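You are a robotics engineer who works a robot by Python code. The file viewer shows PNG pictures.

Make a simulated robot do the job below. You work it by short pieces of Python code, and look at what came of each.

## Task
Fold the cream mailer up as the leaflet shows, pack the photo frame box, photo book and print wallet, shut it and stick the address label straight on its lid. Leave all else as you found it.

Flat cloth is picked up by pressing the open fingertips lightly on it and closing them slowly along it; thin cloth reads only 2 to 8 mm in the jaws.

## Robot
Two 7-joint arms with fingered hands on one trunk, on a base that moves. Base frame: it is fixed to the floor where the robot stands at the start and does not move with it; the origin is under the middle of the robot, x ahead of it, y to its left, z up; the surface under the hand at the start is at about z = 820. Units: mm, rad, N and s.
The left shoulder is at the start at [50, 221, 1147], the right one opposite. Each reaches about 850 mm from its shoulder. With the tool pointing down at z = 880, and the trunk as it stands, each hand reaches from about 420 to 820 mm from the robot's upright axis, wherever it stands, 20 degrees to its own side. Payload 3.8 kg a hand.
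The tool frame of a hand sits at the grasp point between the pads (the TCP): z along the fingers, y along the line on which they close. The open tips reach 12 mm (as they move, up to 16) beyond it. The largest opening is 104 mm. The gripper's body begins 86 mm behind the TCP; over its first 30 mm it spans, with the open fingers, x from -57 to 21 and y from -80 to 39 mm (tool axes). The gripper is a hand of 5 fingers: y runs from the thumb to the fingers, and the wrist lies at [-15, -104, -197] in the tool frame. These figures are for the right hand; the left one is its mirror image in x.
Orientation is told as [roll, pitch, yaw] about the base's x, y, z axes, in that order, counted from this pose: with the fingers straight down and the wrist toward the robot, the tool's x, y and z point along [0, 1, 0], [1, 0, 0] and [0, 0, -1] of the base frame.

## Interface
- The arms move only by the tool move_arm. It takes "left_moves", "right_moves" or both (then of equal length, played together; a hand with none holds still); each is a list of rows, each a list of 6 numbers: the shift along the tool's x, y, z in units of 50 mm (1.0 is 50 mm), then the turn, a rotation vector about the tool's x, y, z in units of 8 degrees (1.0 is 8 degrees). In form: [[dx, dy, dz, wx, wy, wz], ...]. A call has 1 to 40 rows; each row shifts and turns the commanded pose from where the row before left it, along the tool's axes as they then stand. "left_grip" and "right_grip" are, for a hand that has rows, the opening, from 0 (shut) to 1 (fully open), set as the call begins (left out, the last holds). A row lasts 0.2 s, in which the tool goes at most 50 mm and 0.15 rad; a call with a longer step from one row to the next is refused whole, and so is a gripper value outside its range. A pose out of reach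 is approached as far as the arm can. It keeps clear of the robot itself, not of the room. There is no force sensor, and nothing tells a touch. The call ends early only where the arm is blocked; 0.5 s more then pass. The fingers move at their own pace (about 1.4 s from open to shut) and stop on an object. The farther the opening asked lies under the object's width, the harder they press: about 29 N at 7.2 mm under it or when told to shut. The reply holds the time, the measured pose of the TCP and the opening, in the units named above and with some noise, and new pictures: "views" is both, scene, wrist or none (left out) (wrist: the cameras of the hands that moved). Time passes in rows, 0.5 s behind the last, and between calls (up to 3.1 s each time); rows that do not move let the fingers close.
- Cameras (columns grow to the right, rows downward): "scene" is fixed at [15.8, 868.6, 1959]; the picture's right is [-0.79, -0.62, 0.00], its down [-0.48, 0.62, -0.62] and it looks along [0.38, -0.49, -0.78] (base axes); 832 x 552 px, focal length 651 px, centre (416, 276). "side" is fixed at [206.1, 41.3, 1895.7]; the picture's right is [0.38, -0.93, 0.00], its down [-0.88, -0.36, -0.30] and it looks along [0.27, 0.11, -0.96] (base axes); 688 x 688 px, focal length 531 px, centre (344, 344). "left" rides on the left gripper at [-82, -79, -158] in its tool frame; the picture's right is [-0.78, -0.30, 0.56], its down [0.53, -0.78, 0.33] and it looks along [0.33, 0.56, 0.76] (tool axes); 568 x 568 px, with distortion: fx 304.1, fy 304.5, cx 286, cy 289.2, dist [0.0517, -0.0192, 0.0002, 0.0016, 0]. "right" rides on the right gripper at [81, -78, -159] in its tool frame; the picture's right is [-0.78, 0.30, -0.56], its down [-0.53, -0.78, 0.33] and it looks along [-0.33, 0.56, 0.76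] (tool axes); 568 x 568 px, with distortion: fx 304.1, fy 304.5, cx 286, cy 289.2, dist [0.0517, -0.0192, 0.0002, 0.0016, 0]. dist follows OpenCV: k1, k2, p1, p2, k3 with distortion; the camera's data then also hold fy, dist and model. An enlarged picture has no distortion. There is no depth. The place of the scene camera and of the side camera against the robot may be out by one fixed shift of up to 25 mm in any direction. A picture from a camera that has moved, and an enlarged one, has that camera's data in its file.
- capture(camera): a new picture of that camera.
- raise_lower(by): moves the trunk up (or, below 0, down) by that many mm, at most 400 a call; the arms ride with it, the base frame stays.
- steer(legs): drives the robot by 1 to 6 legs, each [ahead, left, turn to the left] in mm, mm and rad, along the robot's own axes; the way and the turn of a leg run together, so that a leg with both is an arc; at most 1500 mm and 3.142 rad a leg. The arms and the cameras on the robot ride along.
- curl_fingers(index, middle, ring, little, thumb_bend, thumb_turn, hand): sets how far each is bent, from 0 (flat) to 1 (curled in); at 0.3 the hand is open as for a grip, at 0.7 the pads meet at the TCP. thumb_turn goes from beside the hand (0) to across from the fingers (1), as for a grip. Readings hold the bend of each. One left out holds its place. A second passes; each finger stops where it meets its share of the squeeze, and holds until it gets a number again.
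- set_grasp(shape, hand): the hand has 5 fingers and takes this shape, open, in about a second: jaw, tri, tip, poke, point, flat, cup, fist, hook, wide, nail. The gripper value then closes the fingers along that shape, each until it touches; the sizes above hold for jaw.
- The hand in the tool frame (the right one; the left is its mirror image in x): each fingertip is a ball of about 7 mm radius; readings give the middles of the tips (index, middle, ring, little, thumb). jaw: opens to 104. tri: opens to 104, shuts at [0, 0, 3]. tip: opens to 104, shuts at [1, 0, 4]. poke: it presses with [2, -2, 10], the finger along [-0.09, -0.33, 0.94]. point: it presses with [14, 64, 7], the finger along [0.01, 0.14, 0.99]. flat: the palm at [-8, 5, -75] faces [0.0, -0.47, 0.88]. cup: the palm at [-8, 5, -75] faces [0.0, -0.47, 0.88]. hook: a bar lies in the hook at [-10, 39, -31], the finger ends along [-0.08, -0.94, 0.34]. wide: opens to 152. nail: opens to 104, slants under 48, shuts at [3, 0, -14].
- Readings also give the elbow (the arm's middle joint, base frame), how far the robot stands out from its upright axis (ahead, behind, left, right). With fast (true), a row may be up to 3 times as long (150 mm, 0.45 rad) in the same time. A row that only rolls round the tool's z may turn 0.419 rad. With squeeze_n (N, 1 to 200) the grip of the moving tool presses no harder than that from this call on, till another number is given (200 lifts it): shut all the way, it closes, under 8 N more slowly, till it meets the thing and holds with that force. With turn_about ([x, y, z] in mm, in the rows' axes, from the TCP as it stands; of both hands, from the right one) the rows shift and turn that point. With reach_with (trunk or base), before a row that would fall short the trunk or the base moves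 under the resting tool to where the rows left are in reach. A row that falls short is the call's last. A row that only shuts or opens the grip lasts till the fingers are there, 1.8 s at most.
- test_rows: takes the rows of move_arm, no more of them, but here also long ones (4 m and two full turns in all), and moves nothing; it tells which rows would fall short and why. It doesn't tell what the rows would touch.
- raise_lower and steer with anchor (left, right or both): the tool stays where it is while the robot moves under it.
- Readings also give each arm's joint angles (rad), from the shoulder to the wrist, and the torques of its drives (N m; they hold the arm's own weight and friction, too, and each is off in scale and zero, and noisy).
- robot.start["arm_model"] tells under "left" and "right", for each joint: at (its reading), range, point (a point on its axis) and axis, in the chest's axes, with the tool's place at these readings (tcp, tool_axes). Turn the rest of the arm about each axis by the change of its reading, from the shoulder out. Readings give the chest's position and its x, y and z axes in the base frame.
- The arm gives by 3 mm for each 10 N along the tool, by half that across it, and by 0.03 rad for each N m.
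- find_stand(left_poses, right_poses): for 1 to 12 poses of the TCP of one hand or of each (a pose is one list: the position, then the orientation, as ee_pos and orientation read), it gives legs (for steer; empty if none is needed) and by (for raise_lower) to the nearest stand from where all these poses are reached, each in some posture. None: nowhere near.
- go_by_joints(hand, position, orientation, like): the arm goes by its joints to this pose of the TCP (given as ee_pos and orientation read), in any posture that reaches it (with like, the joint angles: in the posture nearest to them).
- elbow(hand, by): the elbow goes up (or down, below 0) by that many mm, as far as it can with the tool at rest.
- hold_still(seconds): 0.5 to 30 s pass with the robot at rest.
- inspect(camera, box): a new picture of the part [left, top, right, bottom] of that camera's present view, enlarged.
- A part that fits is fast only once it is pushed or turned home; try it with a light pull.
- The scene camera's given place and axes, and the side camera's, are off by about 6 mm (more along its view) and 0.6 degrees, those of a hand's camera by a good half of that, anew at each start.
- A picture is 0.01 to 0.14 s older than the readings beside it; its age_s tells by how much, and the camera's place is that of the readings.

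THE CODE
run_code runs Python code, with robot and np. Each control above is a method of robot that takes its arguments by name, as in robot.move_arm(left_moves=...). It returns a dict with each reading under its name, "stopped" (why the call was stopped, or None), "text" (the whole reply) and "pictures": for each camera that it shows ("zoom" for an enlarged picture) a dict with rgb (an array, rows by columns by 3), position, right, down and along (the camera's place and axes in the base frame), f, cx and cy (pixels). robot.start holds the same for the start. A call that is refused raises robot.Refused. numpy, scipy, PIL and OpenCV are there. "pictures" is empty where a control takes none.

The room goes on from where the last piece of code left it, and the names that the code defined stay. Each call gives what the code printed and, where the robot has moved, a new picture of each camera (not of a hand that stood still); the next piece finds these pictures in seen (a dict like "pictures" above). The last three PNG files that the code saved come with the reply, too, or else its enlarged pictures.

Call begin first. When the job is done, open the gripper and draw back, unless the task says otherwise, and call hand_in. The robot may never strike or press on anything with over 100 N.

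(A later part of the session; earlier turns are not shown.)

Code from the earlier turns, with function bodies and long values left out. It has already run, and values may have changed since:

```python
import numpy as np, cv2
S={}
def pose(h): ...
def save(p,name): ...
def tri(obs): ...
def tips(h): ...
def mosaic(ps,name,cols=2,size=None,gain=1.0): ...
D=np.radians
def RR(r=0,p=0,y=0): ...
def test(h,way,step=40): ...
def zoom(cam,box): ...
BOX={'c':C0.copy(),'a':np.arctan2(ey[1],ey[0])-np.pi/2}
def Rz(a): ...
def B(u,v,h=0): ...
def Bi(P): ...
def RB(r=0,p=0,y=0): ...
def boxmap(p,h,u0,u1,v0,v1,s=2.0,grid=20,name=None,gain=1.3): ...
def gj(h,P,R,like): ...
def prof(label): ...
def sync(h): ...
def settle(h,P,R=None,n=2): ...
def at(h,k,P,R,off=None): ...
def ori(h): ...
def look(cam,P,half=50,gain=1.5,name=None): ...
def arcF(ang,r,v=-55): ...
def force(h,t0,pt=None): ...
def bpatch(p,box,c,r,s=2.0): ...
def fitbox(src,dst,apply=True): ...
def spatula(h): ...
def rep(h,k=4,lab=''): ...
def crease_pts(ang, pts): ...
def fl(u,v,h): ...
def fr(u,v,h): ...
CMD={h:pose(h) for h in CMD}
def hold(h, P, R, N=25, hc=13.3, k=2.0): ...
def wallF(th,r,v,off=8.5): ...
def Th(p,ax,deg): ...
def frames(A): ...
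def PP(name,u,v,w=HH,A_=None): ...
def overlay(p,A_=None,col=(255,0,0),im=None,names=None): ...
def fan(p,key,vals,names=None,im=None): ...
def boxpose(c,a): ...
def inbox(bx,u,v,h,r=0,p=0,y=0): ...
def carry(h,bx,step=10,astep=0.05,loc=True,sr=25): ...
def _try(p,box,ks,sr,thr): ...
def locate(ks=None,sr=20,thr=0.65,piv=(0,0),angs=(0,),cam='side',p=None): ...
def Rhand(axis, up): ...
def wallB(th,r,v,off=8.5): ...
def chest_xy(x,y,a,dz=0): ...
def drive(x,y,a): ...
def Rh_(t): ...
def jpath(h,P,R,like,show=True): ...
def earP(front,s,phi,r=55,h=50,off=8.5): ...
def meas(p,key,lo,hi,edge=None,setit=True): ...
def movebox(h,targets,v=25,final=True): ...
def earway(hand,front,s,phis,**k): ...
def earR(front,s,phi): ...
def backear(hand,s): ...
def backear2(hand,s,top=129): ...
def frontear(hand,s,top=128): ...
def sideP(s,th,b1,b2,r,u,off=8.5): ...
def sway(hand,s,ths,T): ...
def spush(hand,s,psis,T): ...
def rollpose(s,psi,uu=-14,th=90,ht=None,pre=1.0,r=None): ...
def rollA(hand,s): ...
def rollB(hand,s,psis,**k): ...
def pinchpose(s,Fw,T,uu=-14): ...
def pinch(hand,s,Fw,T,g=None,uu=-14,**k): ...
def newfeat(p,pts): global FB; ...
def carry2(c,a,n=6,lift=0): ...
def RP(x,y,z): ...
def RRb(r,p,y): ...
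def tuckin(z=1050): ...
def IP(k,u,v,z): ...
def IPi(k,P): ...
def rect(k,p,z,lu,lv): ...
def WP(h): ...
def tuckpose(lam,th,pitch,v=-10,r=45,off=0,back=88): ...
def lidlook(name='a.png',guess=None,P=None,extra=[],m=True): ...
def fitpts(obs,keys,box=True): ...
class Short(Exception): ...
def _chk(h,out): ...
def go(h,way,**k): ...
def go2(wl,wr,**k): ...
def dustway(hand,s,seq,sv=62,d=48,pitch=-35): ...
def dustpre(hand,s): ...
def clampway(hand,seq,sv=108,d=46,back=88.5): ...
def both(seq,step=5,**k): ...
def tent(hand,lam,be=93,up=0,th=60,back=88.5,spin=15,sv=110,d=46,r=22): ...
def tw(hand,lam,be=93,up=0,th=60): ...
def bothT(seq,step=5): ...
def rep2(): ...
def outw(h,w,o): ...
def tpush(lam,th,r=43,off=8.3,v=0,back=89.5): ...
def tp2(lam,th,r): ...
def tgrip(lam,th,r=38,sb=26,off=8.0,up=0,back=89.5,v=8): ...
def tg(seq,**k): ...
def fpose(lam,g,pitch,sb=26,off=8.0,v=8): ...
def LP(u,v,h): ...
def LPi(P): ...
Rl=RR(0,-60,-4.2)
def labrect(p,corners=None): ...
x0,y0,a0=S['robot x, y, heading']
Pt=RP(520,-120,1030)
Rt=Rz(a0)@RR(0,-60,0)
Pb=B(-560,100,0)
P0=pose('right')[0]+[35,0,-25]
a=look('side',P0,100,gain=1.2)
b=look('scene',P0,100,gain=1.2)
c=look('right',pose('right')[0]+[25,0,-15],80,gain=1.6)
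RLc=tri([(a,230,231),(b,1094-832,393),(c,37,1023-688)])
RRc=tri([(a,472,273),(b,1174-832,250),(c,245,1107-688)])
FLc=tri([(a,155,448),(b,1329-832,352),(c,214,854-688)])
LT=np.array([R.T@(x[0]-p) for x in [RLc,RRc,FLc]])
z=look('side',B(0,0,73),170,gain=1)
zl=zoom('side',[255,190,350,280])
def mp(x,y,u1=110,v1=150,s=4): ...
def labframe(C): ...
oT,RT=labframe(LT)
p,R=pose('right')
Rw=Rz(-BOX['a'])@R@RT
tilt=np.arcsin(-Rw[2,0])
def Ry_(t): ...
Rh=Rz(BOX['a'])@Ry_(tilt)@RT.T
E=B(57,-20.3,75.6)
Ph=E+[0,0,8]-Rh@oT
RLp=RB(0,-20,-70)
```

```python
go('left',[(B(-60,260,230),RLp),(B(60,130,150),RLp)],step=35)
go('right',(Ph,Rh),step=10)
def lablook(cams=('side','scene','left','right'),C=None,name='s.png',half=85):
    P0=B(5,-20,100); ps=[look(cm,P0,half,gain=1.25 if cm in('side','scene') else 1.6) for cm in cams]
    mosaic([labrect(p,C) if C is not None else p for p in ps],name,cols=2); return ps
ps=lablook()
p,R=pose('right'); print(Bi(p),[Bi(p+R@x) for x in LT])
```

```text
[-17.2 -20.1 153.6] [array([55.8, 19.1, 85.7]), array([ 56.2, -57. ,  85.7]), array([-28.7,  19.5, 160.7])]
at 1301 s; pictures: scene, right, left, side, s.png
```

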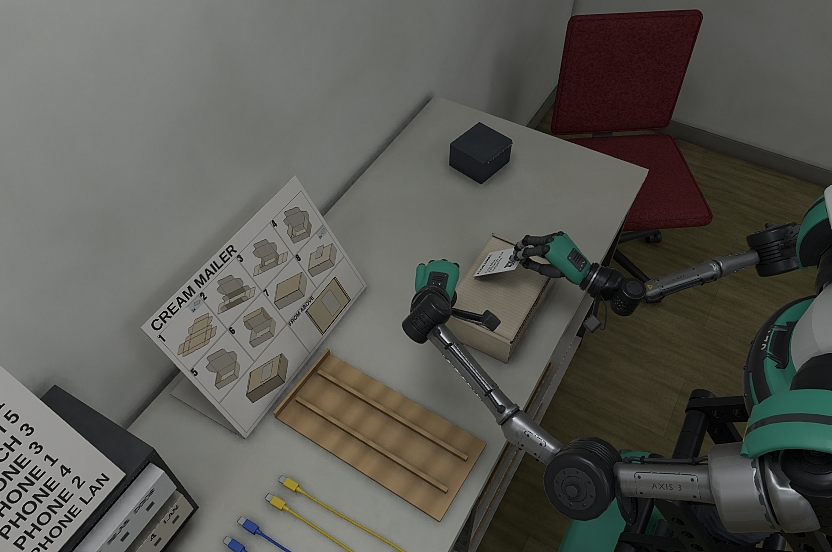

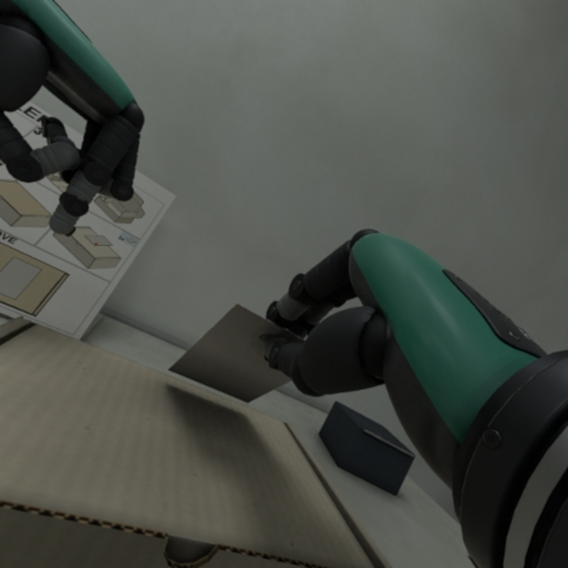

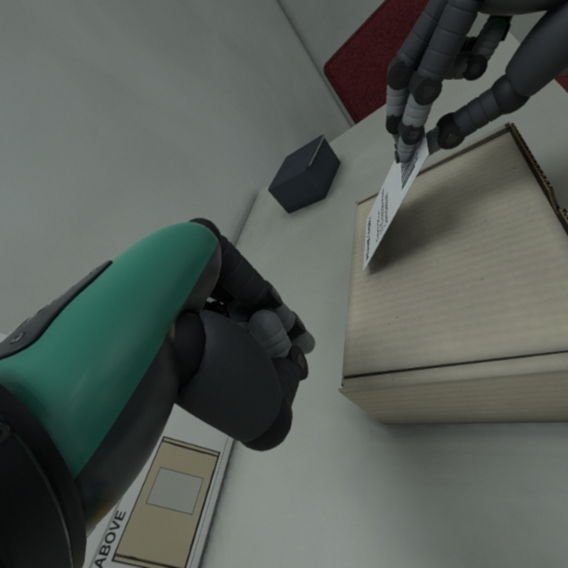

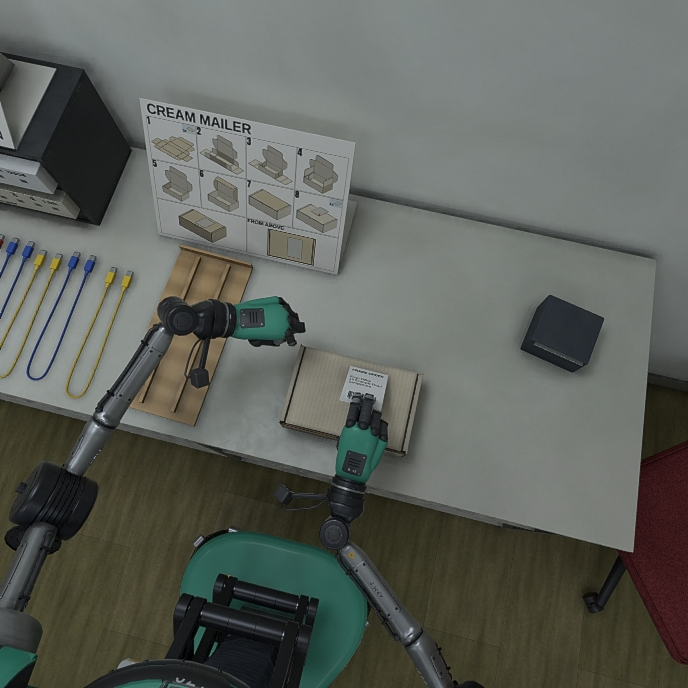

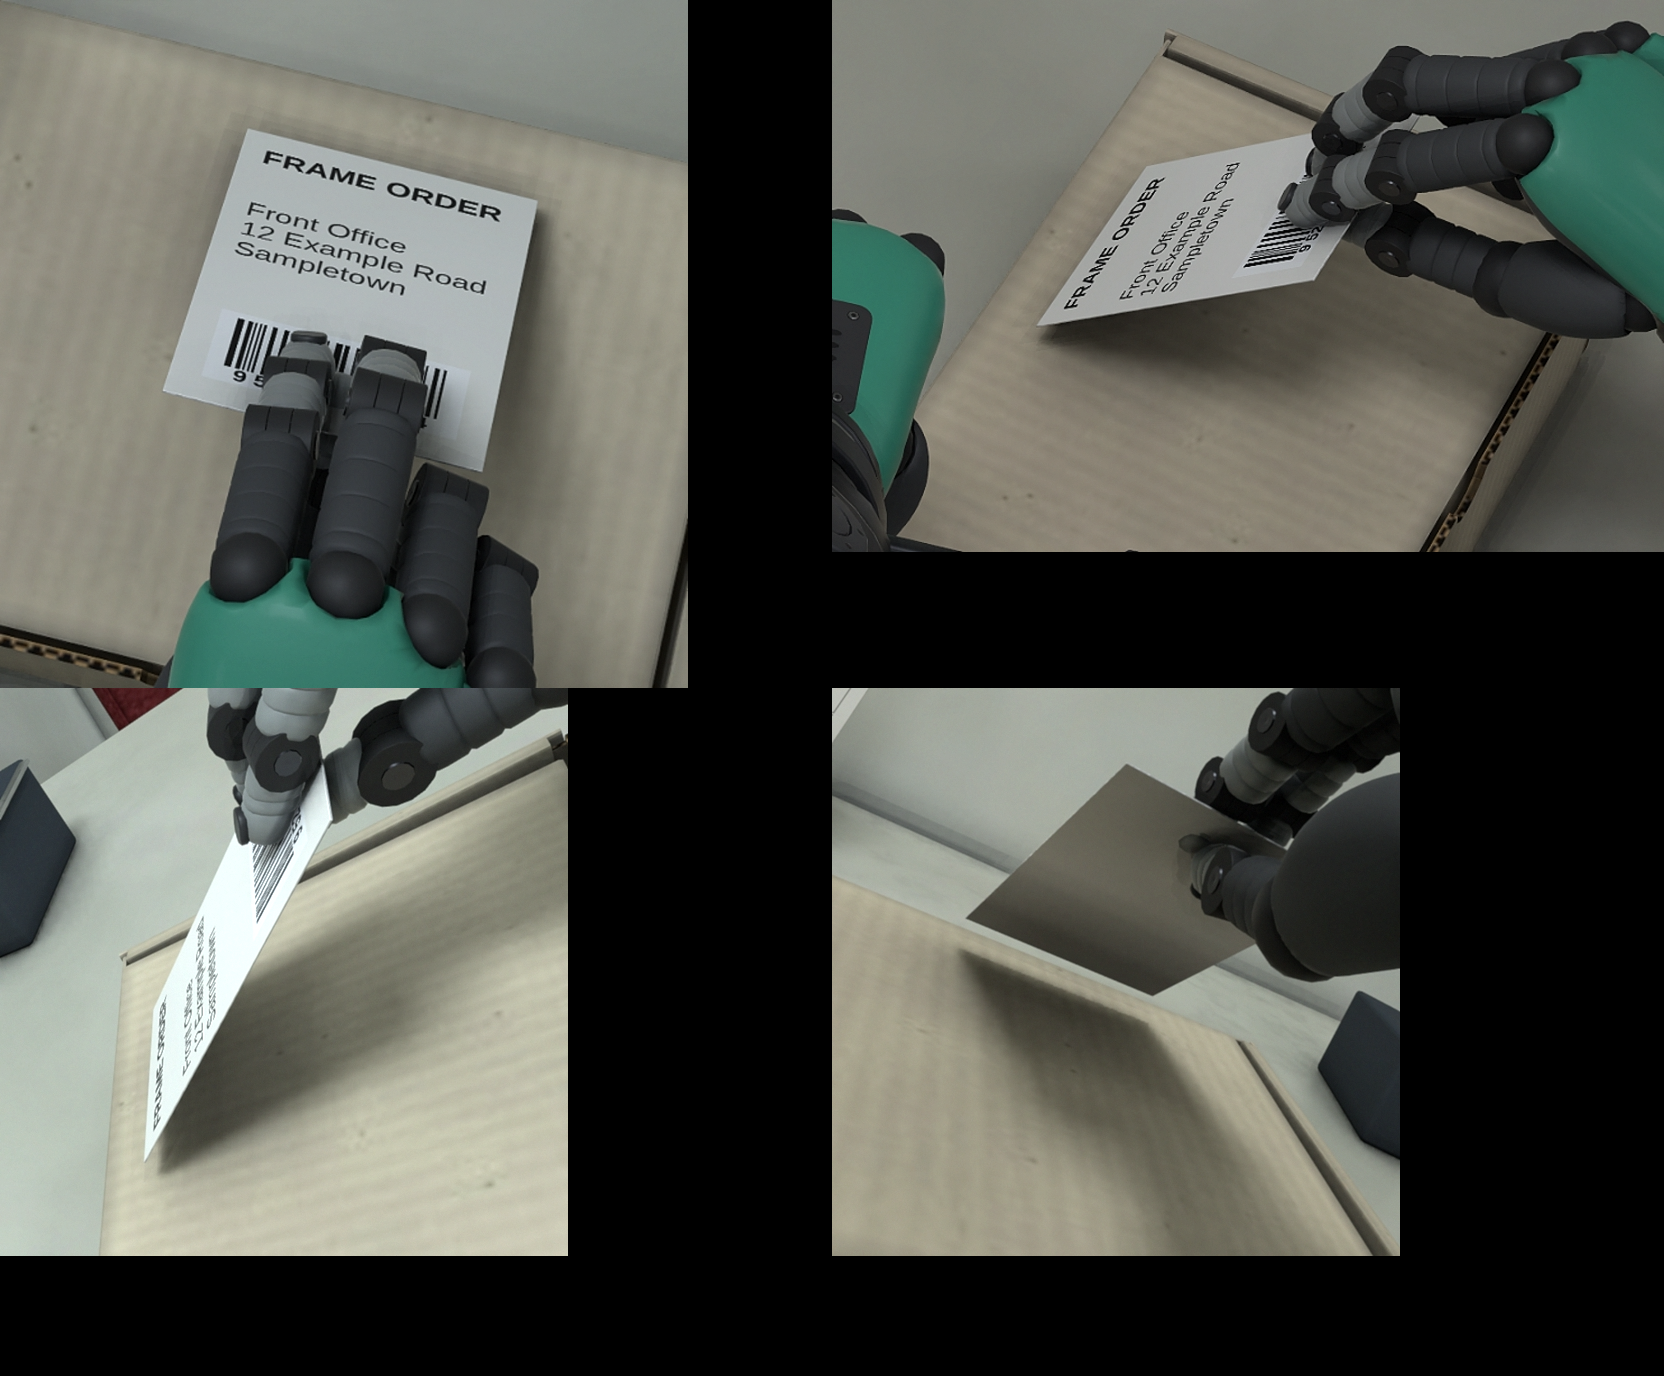

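```python
a,b,l,c=ps
RLc=tri([(a,247,129),(b,1038-832,325),(l,145,1161-688),(c,966-832,917-688)]); RRc=tri([(a,537,199),(b,1147-832,166),(c,1153-832,995-688)]); FLc=tri([(a,163,391),(b,1314-832,280),(l,331,820-688),(c,1126-832,764-688)])
p,R=pose('right')
for n,x in zip(['RL','RR','FL'],[RLc,RRc,FLc]): print(n,np.round(x[1],1),'tool',R.T@(x[0]-p),'box',Bi(x[0]))
for o in [[(a,17,157),(b,1005-832,498)],[(a,28,185),(b,1029-832,495)],[(a,34,428),(b,1245-832,525),(l,489,1184-688)],[(a,429,118),(b,1070-832,222)]]:
    x=tri(o); print(Bi(x[0]),np.round(x[1],1))
print('thumb joint', Bi(tri([(b,1388-832,257),(l,397,775-688),(c,1213-832,880-688)])[0]), Bi(tips('right')[4]))
```

```text
RL [0.8 1.5 1.6 0.6] tool [ 35.4 -26.4 100.8] box [58.2 17.3 82.8]
RR [1.  0.8 0.7] tool [-40.7 -22.2  99.6] box [ 57.1 -58.9  82.6]
FL [0.9 1.  1.3 0.3] tool [ 37.6  -3.2 -10.3] box [-26.7  17.6 158.2]
[38.6 74.  73.9] [0.1 0.1]
[32.5 69.4 74. ] [0.3 0.3]
[-28.1  51.5  73.6] [0.7 4.2 3.8]
[ 69.7 -26.8  83. ] [1.9 1.9]
thumb joint [-38.5 -13.  144. ] [-18.2 -20.4 148.4]
at 1301 s; pictures: none, as the robot has not moved
```

```python
E0=(RLc[0]+RRc[0])/2; E=B(57,-20.3,74.4)
Pc,Rc=CMD['right']
Rh=Rz(D(0.5))@Rc
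r0=Rz(-BOX['a'])@Rz(D(0.5))@(Pc-E0); print(r0)
t0=D(41.7)
def arc(t): return E+Rz(BOX['a'])@Ry_(D(t)-t0)@r0
go('right',[(arc(41.7),Rh)]+[(arc(t),Rh) for t in (38,34,30,26)],step=4)
ps=lablook()
p,R=pose('right'); print(Bi(p),Bi(arc(26)),S['right_fingertips'])
```

```text
[-73.8  -1.6  69.2]
[-31.5 -22.3 121.4] [-32.8 -21.9 121.1] [[10.2, 3.9, 4.2], [-9.2, 5.0, 2.6], [-25.1, -5.2, -66.3], [-36.7, -4.9, -70.9], [-0.6, -5.0, 1.7]]
at 1304 s; pictures: scene, right, side, s.png
```

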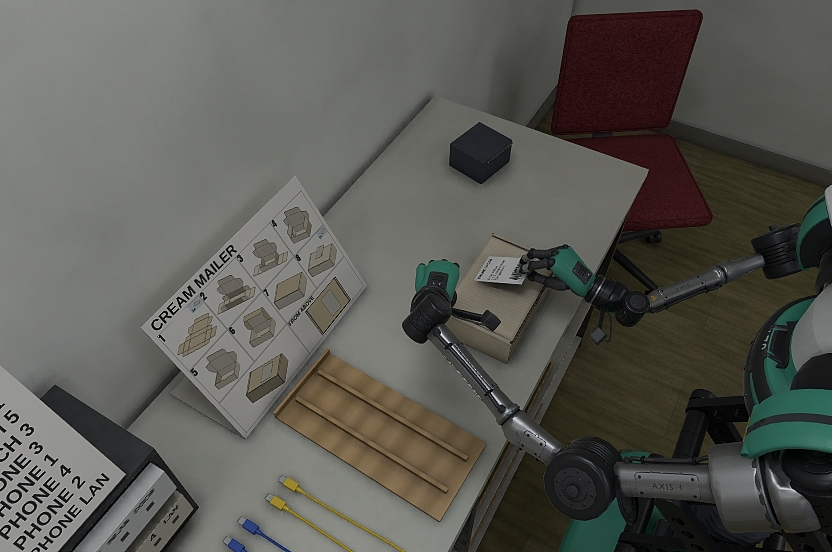

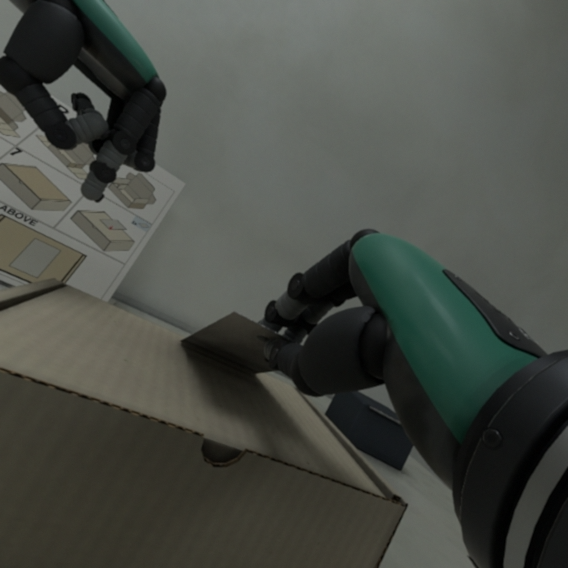

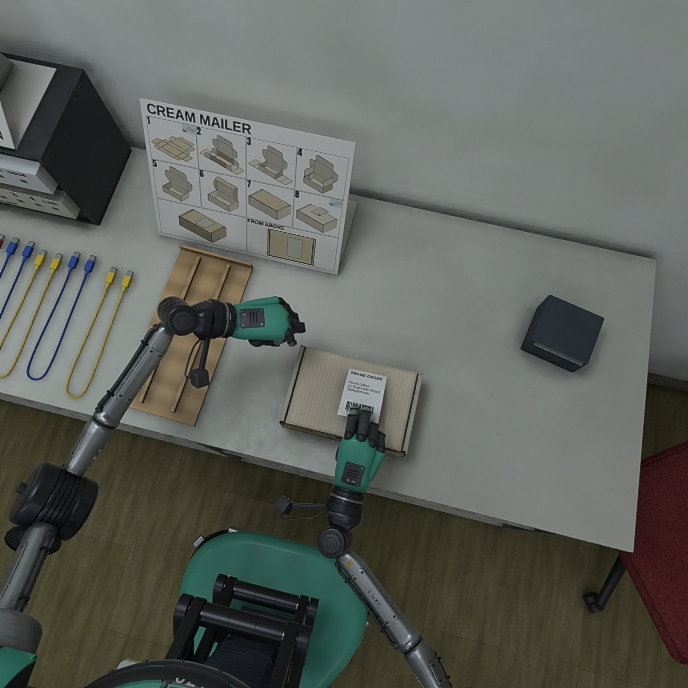

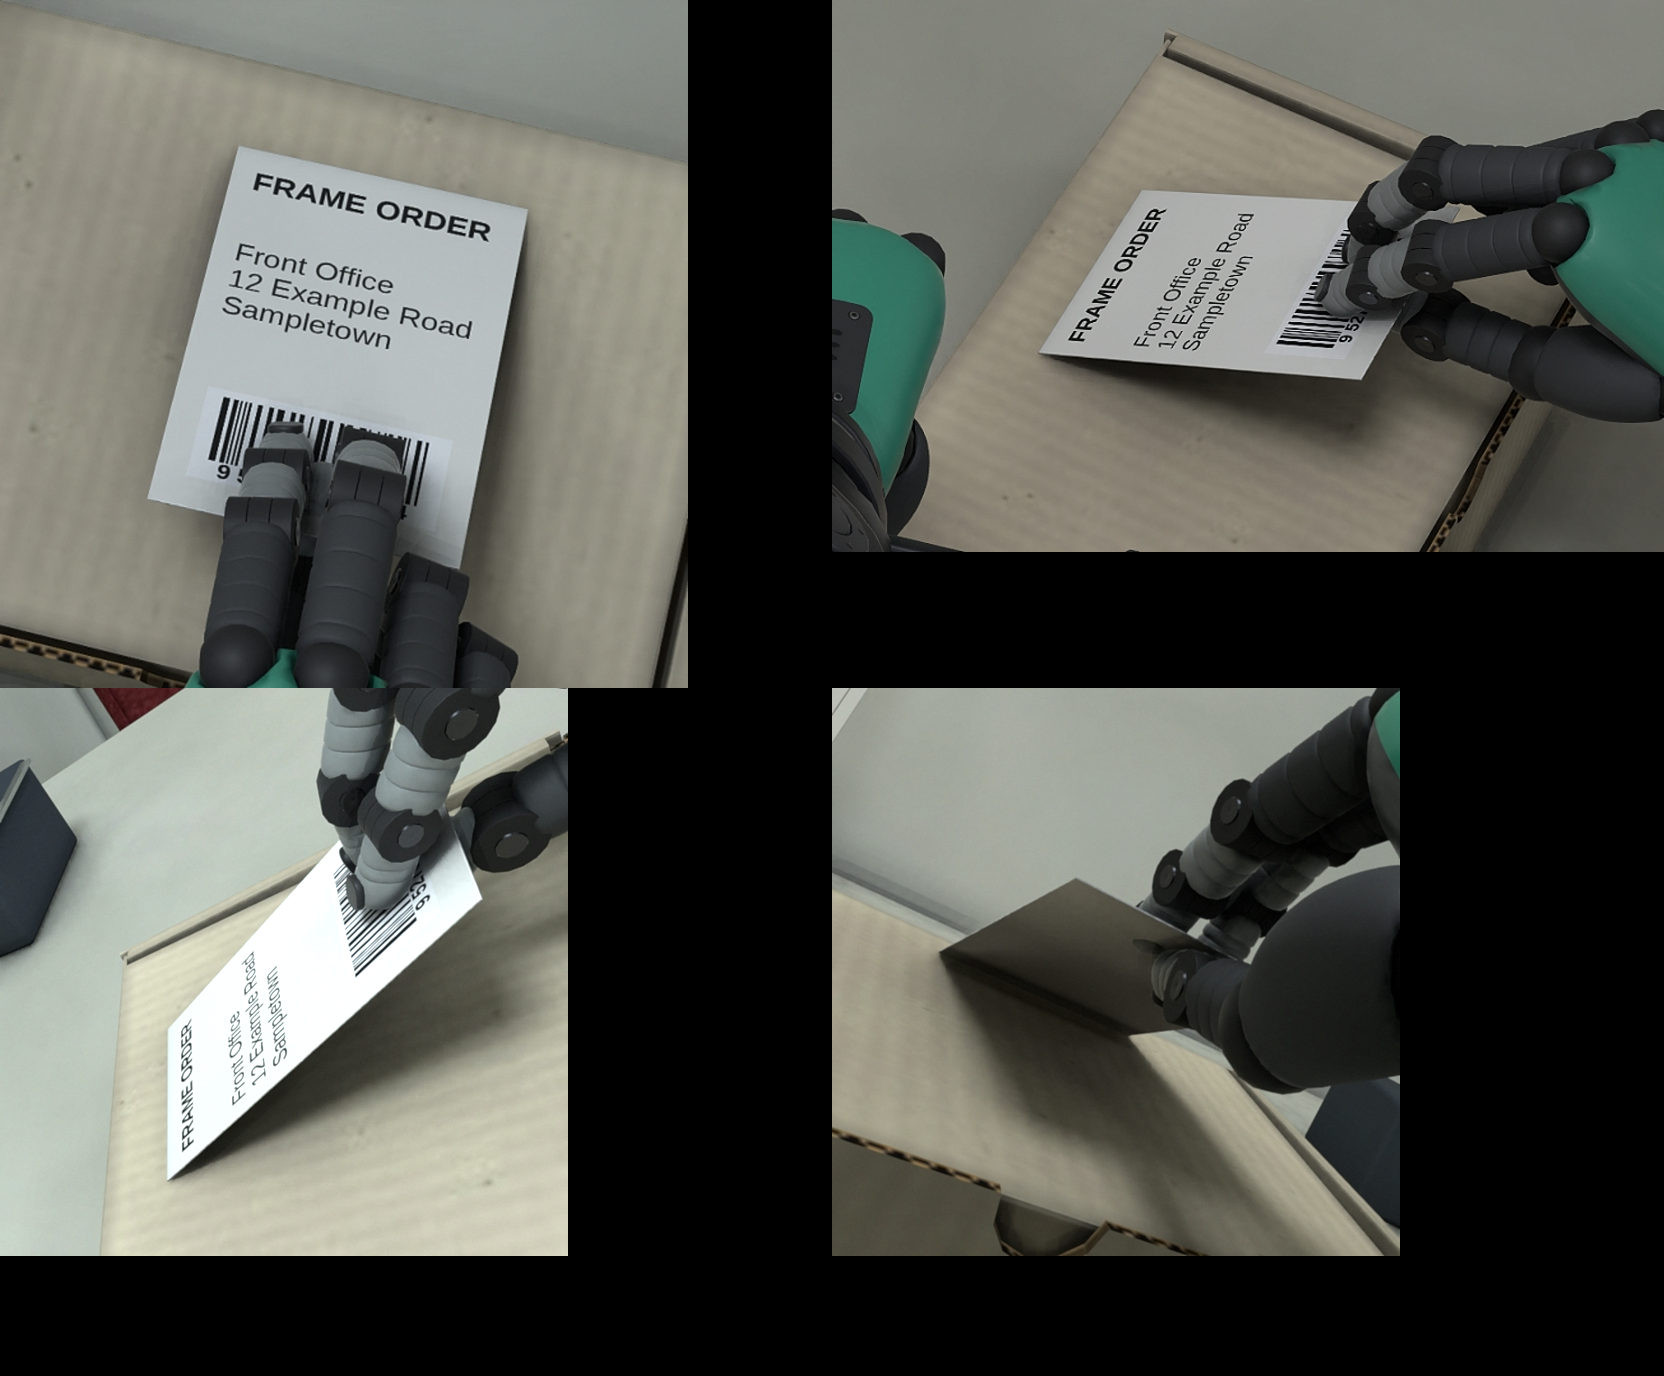

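```python
a,b,l,c=ps
RLc=tri([(a,239,147),(b,1039-832,353),(l,168,1180-688)]); RRc=tri([(a,528,210),(b,1142-832,191),(l,168,1029-688)]); FLc=tri([(a,148,498),(b,1361-832,379),(l,481,898-688)])
for n,x in zip(['RL','RR','FL'],[RLc,RRc,FLc]): print(n,np.round(x[1],1),'box',Bi(x[0]))
print('FR', Bi(tri([(a,460,568),(b,1460-832,207)])[0]))
print('thumb joint', Bi(tri([(b,1430-832,341),(l,511,843-688)])[0]), Bi(tips('right')[4]))
print(np.linalg.norm(RLc[0]-FLc[0]))
```

```text
RL [0.7 1.  1.5] box [55.8 19.3 73.2]
RR [0.6 0.9 1.4] box [ 57.3 -56.7  73. ]
FL [0.6 0.8 1. ] box [-46.3  17.  123.2]
FR [-45.6 -58.6 124.7]
thumb joint [-55.1 -19.3 108.4] [-32.5 -22.6 116.2]
113.64915320406368
at 1304 s; pictures: none, as the robot has not moved
```

```python
Rh=Rz(D(-0.8))@Rh
dv=Rz(BOX['a'])@[0,0.6,0]
go('right',[(arc(t)+dv,Rh) for t in (22,18.5,15)],step=4)
ps=lablook()
p,R=pose('right'); print(Bi(p),Bi(arc(15)),S['right_fingertips'],S['left_fingertips'])
```

```text
[-40.5 -21.5 102.3] [-40.  -21.9 103.1] [[9.5, 3.0, 3.9], [-9.2, 5.0, 2.6], [-25.1, -5.2, -66.3], [-36.7, -4.9, -70.9], [-1.0, -6.0, 1.8]] [[-1.6, -0.4, 2.6], [9.8, -2.8, -47.1], [24.4, -6.7, -54.8], [36.7, -8.1, -60.3], [-5.8, -2.8, -41.9]]
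at 1305 s; pictures: scene, right, side, s.png
```

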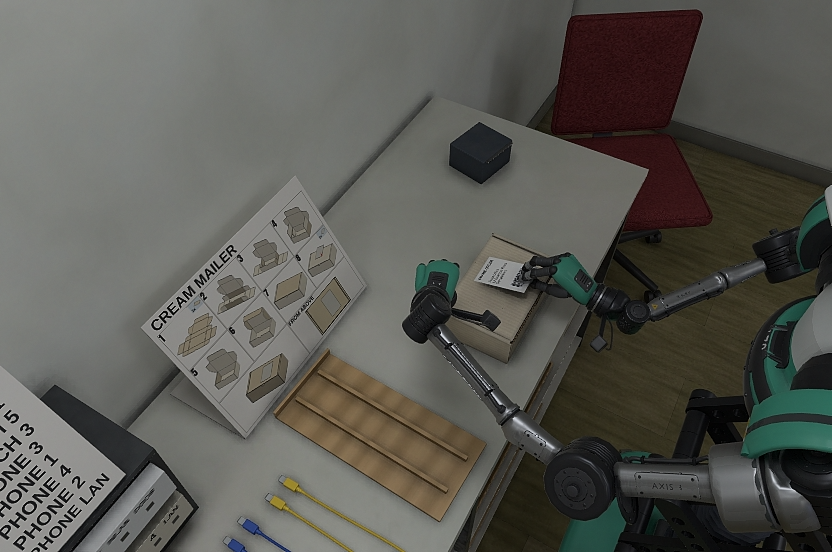

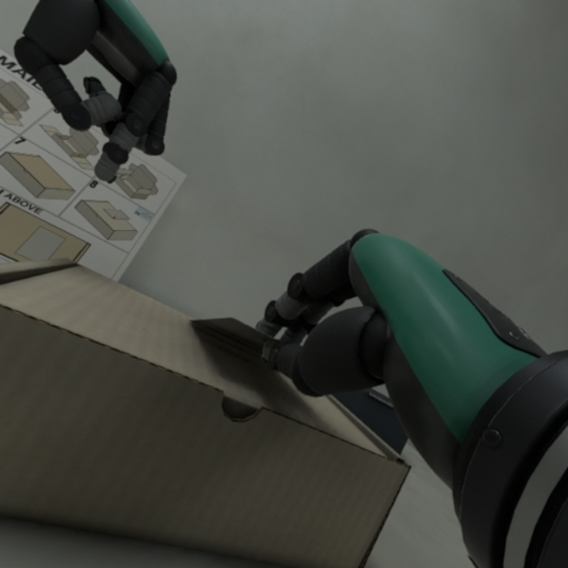

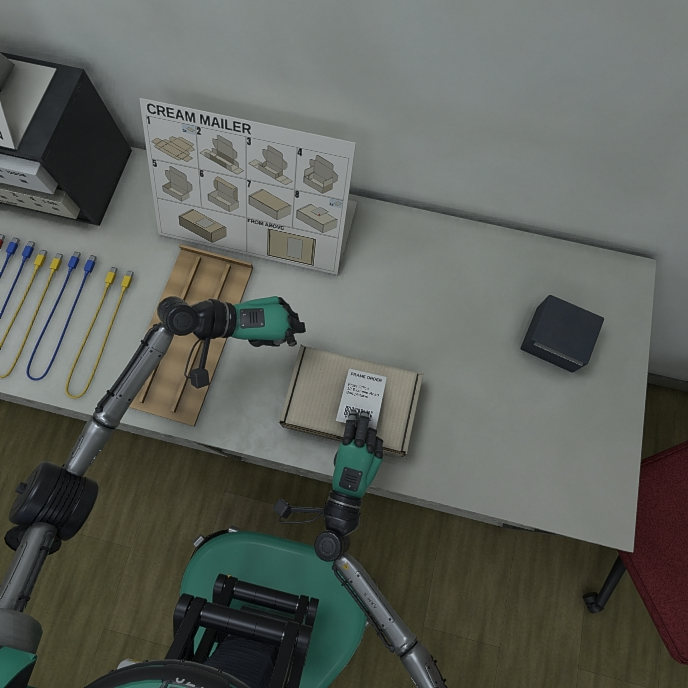

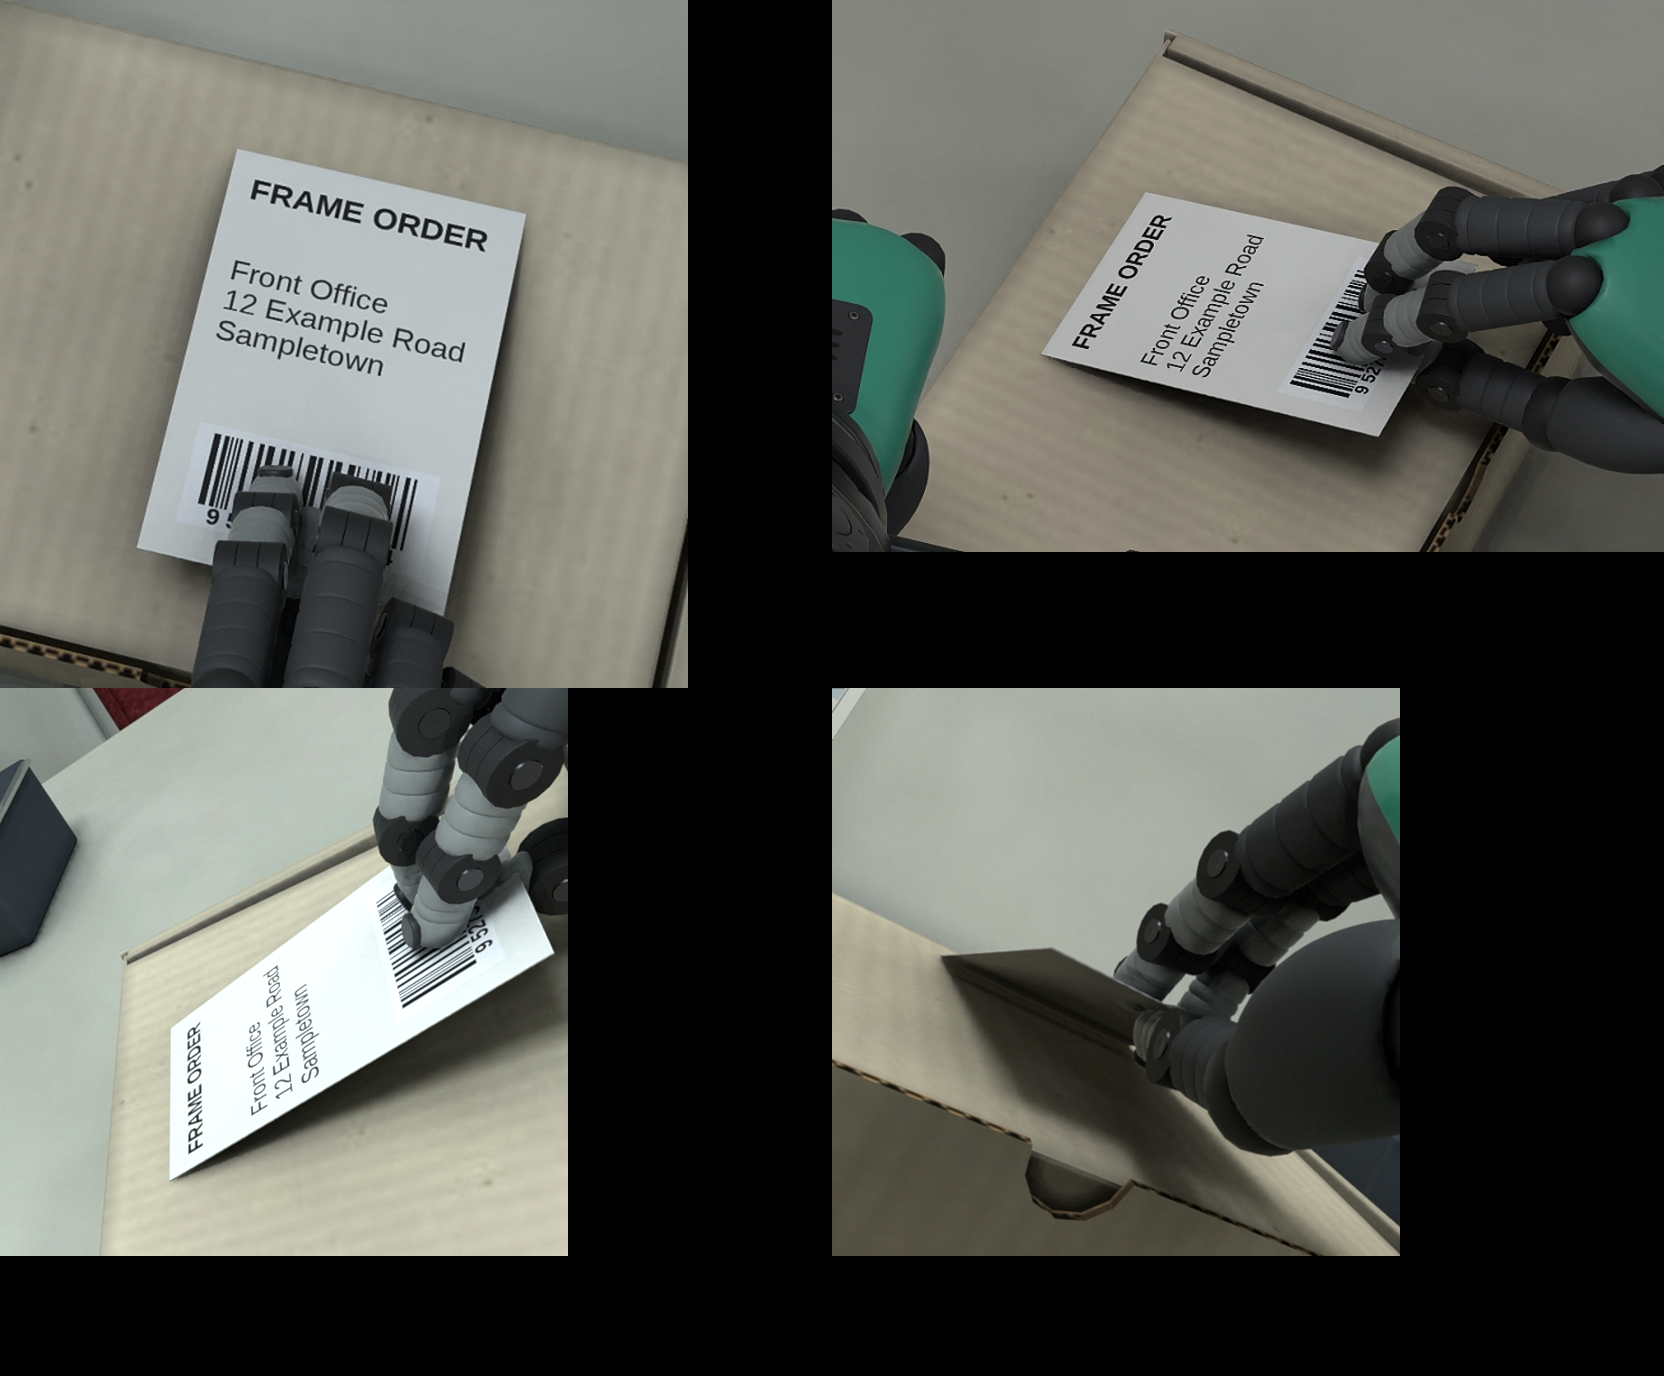

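```python
a,b,l,c=ps
RLc=tri([(a,237,149),(b,1041-832,353),(l,170,1180-688)]); RRc=tri([(a,526,214),(b,1145-832,192),(l,170,1028-688)]); FLc=tri([(a,137,547),(b,1379-832,436),(l,553,953-688)])
for n,x in zip(['RL','RR','FL'],[RLc,RRc,FLc]): print(n,np.round(x[1],1),'box',Bi(x[0]))
print('thumb joint', Bi(tri([(b,1441-832,389),(l,561,890-688)])[0]), Bi(tips('right')[4]))
OFFP=np.array([-1.8,-0.8,2.8])
def lp(u,v,h): return (B(u,v,h)-RLp@OFFP,RLp)
go('left',[lp(51,-20,130),lp(51,-20,95)],step=20)
print(Bi(tips('left')[0]),S['left_fingertips'][0])
ps=[look('side',B(40,-20,80),55,gain=1.2),look('scene',B(40,-20,80),55,gain=1.2),look('left',B(40,-20,80),55,gain=1.3),look('right',B(40,-20,85),45,gain=1.6)]
mosaic(ps,'s.png')
```

```text
RL [0.6 1.3 1.6] box [55.1 19.6 73.4]
RR [0.7 1.  1.6] box [ 56.2 -56.5  73.2]
FL [0.6 1.2 1.1] box [-55.2  17.7 101.5]
thumb joint [-61.6 -19.8  88.2] [-42.  -22.   96.2]
[ 52.9 -20.8  96.6] [-1.6, -0.4, 2.6]
at 1308 s; pictures: scene, left, side, s.png
```

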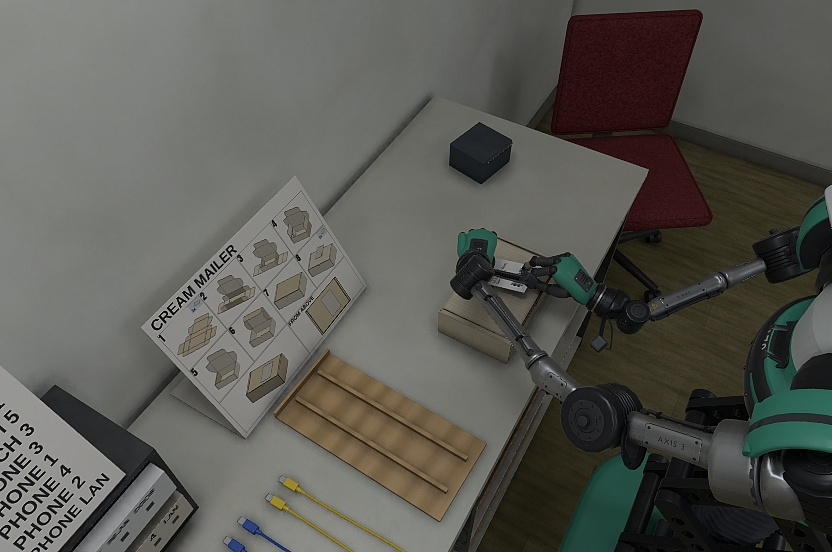

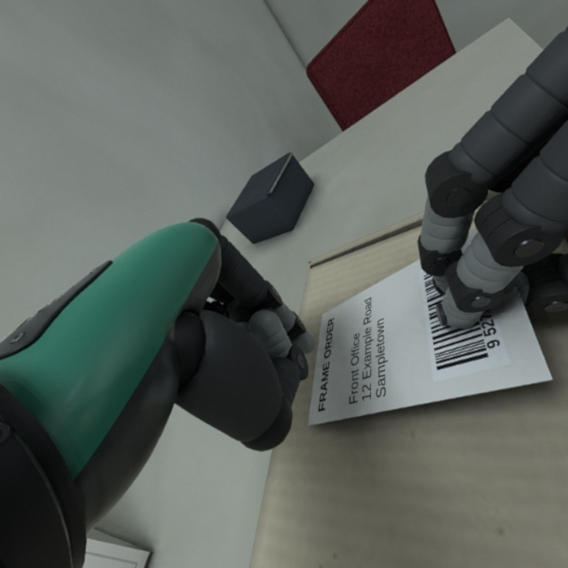

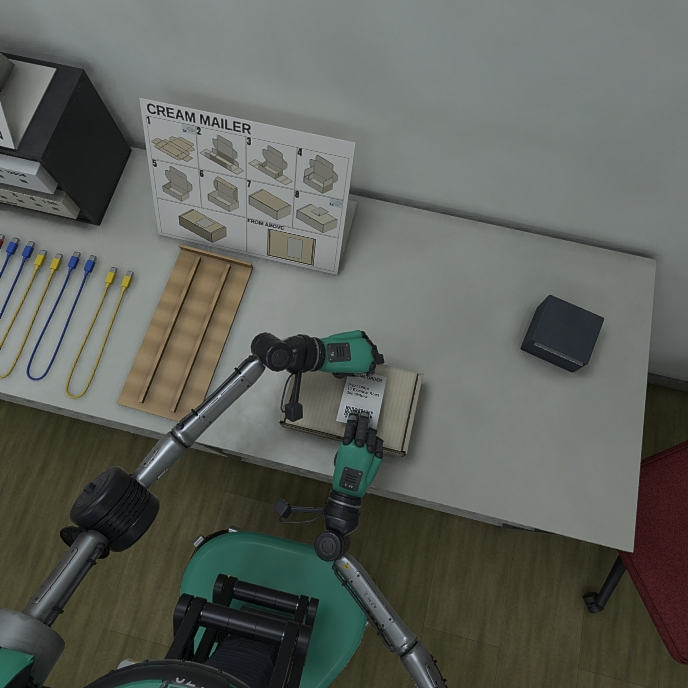

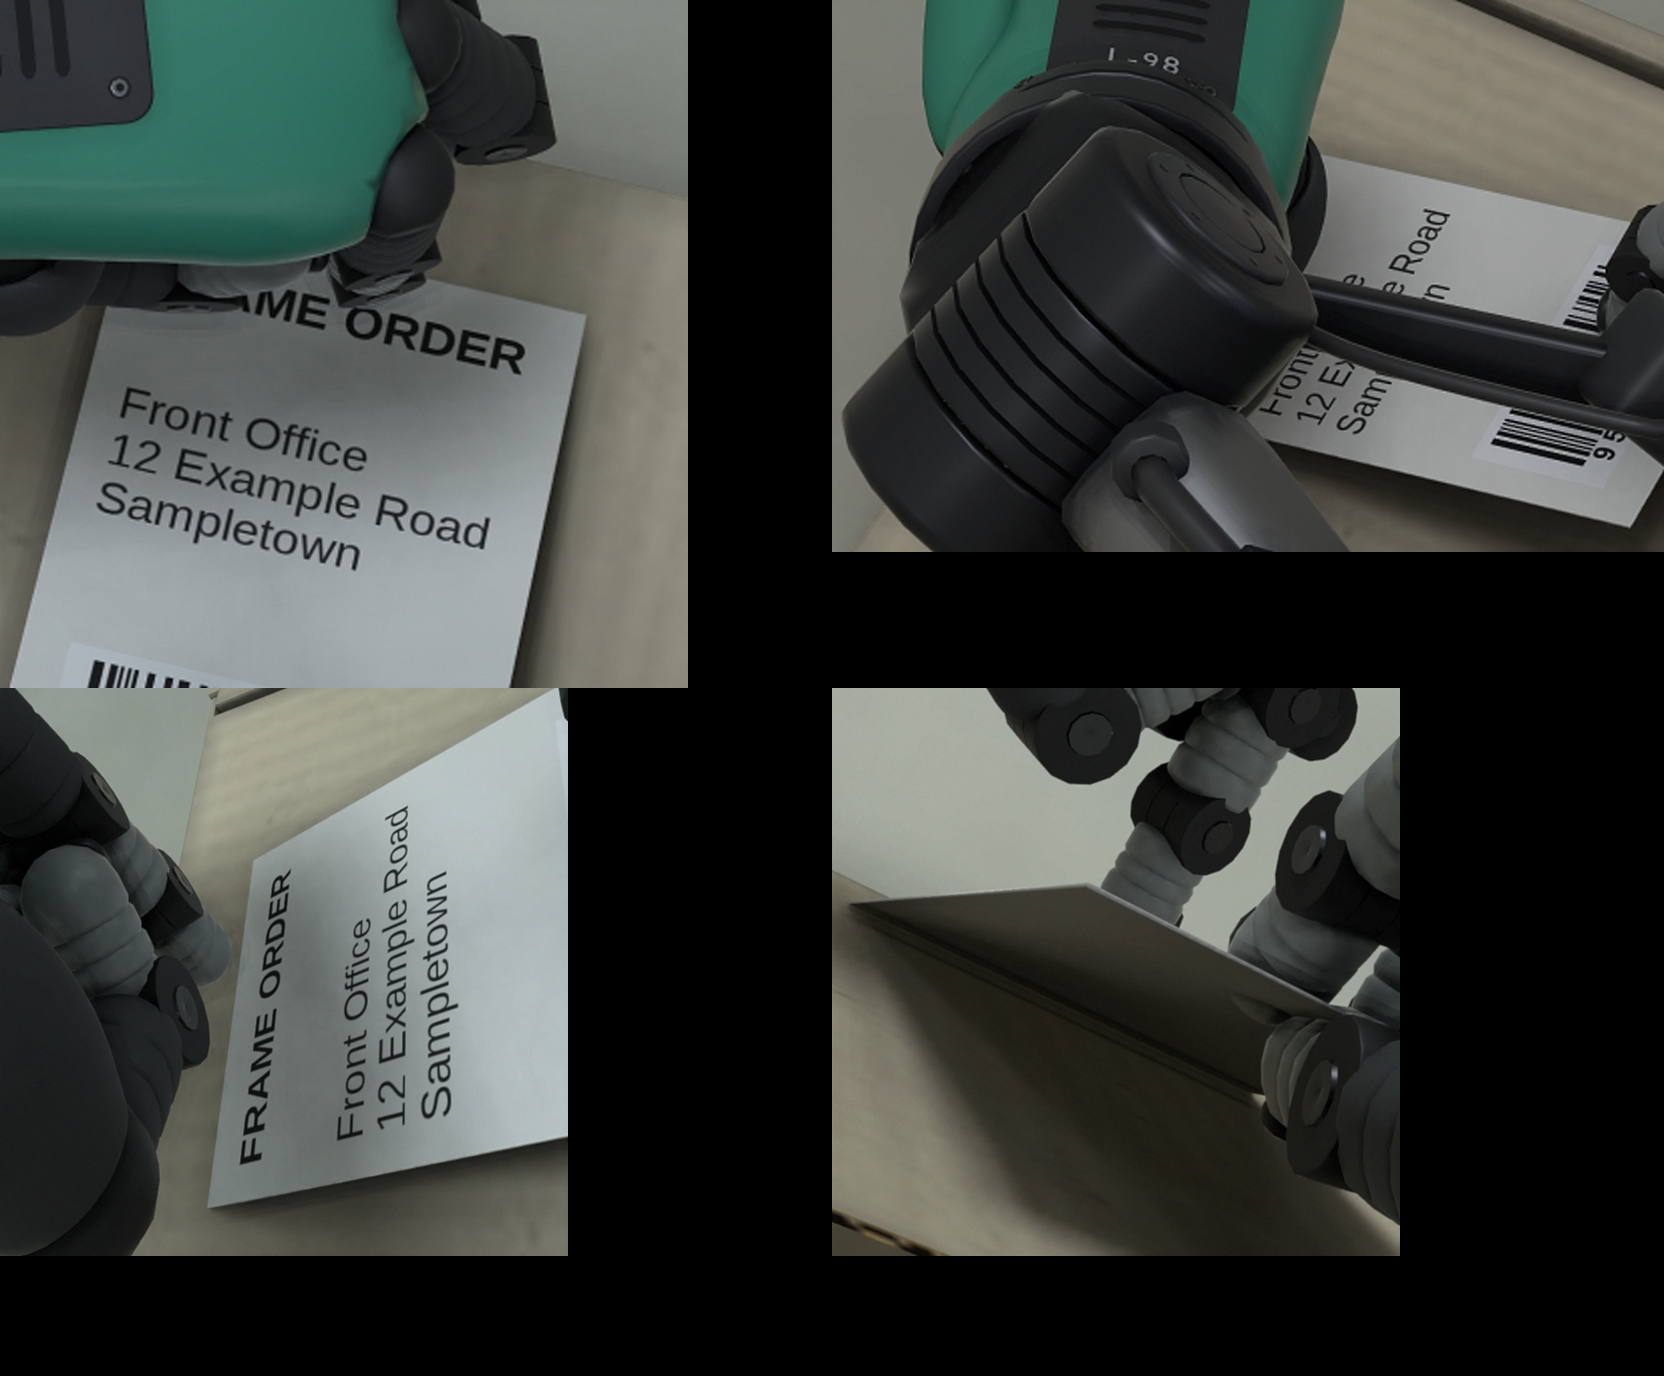

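```python
Pc,Rc=CMD['right']
go('right',(Pc+Rz(BOX['a'])@[2.2,0.6,-1.0],Rz(D(-1.2))@Rc),step=2)
go('left',[lp(49.5,-20,87)],step=5)
t0=np.array(S['left_joint torques']); print(Bi(tips('left')[0]),S['left_fingertips'][0])
z=look('side',B(0,-20,80),90,gain=1.2); l=look('left',B(40,-20,80),55,gain=1.3)
mosaic([z,l],'s.png')
```

```text
[ 49.4 -18.   88.4] [-1.6, -0.4, 2.6]
at 1310 s; pictures: scene, left, side, s.png
```

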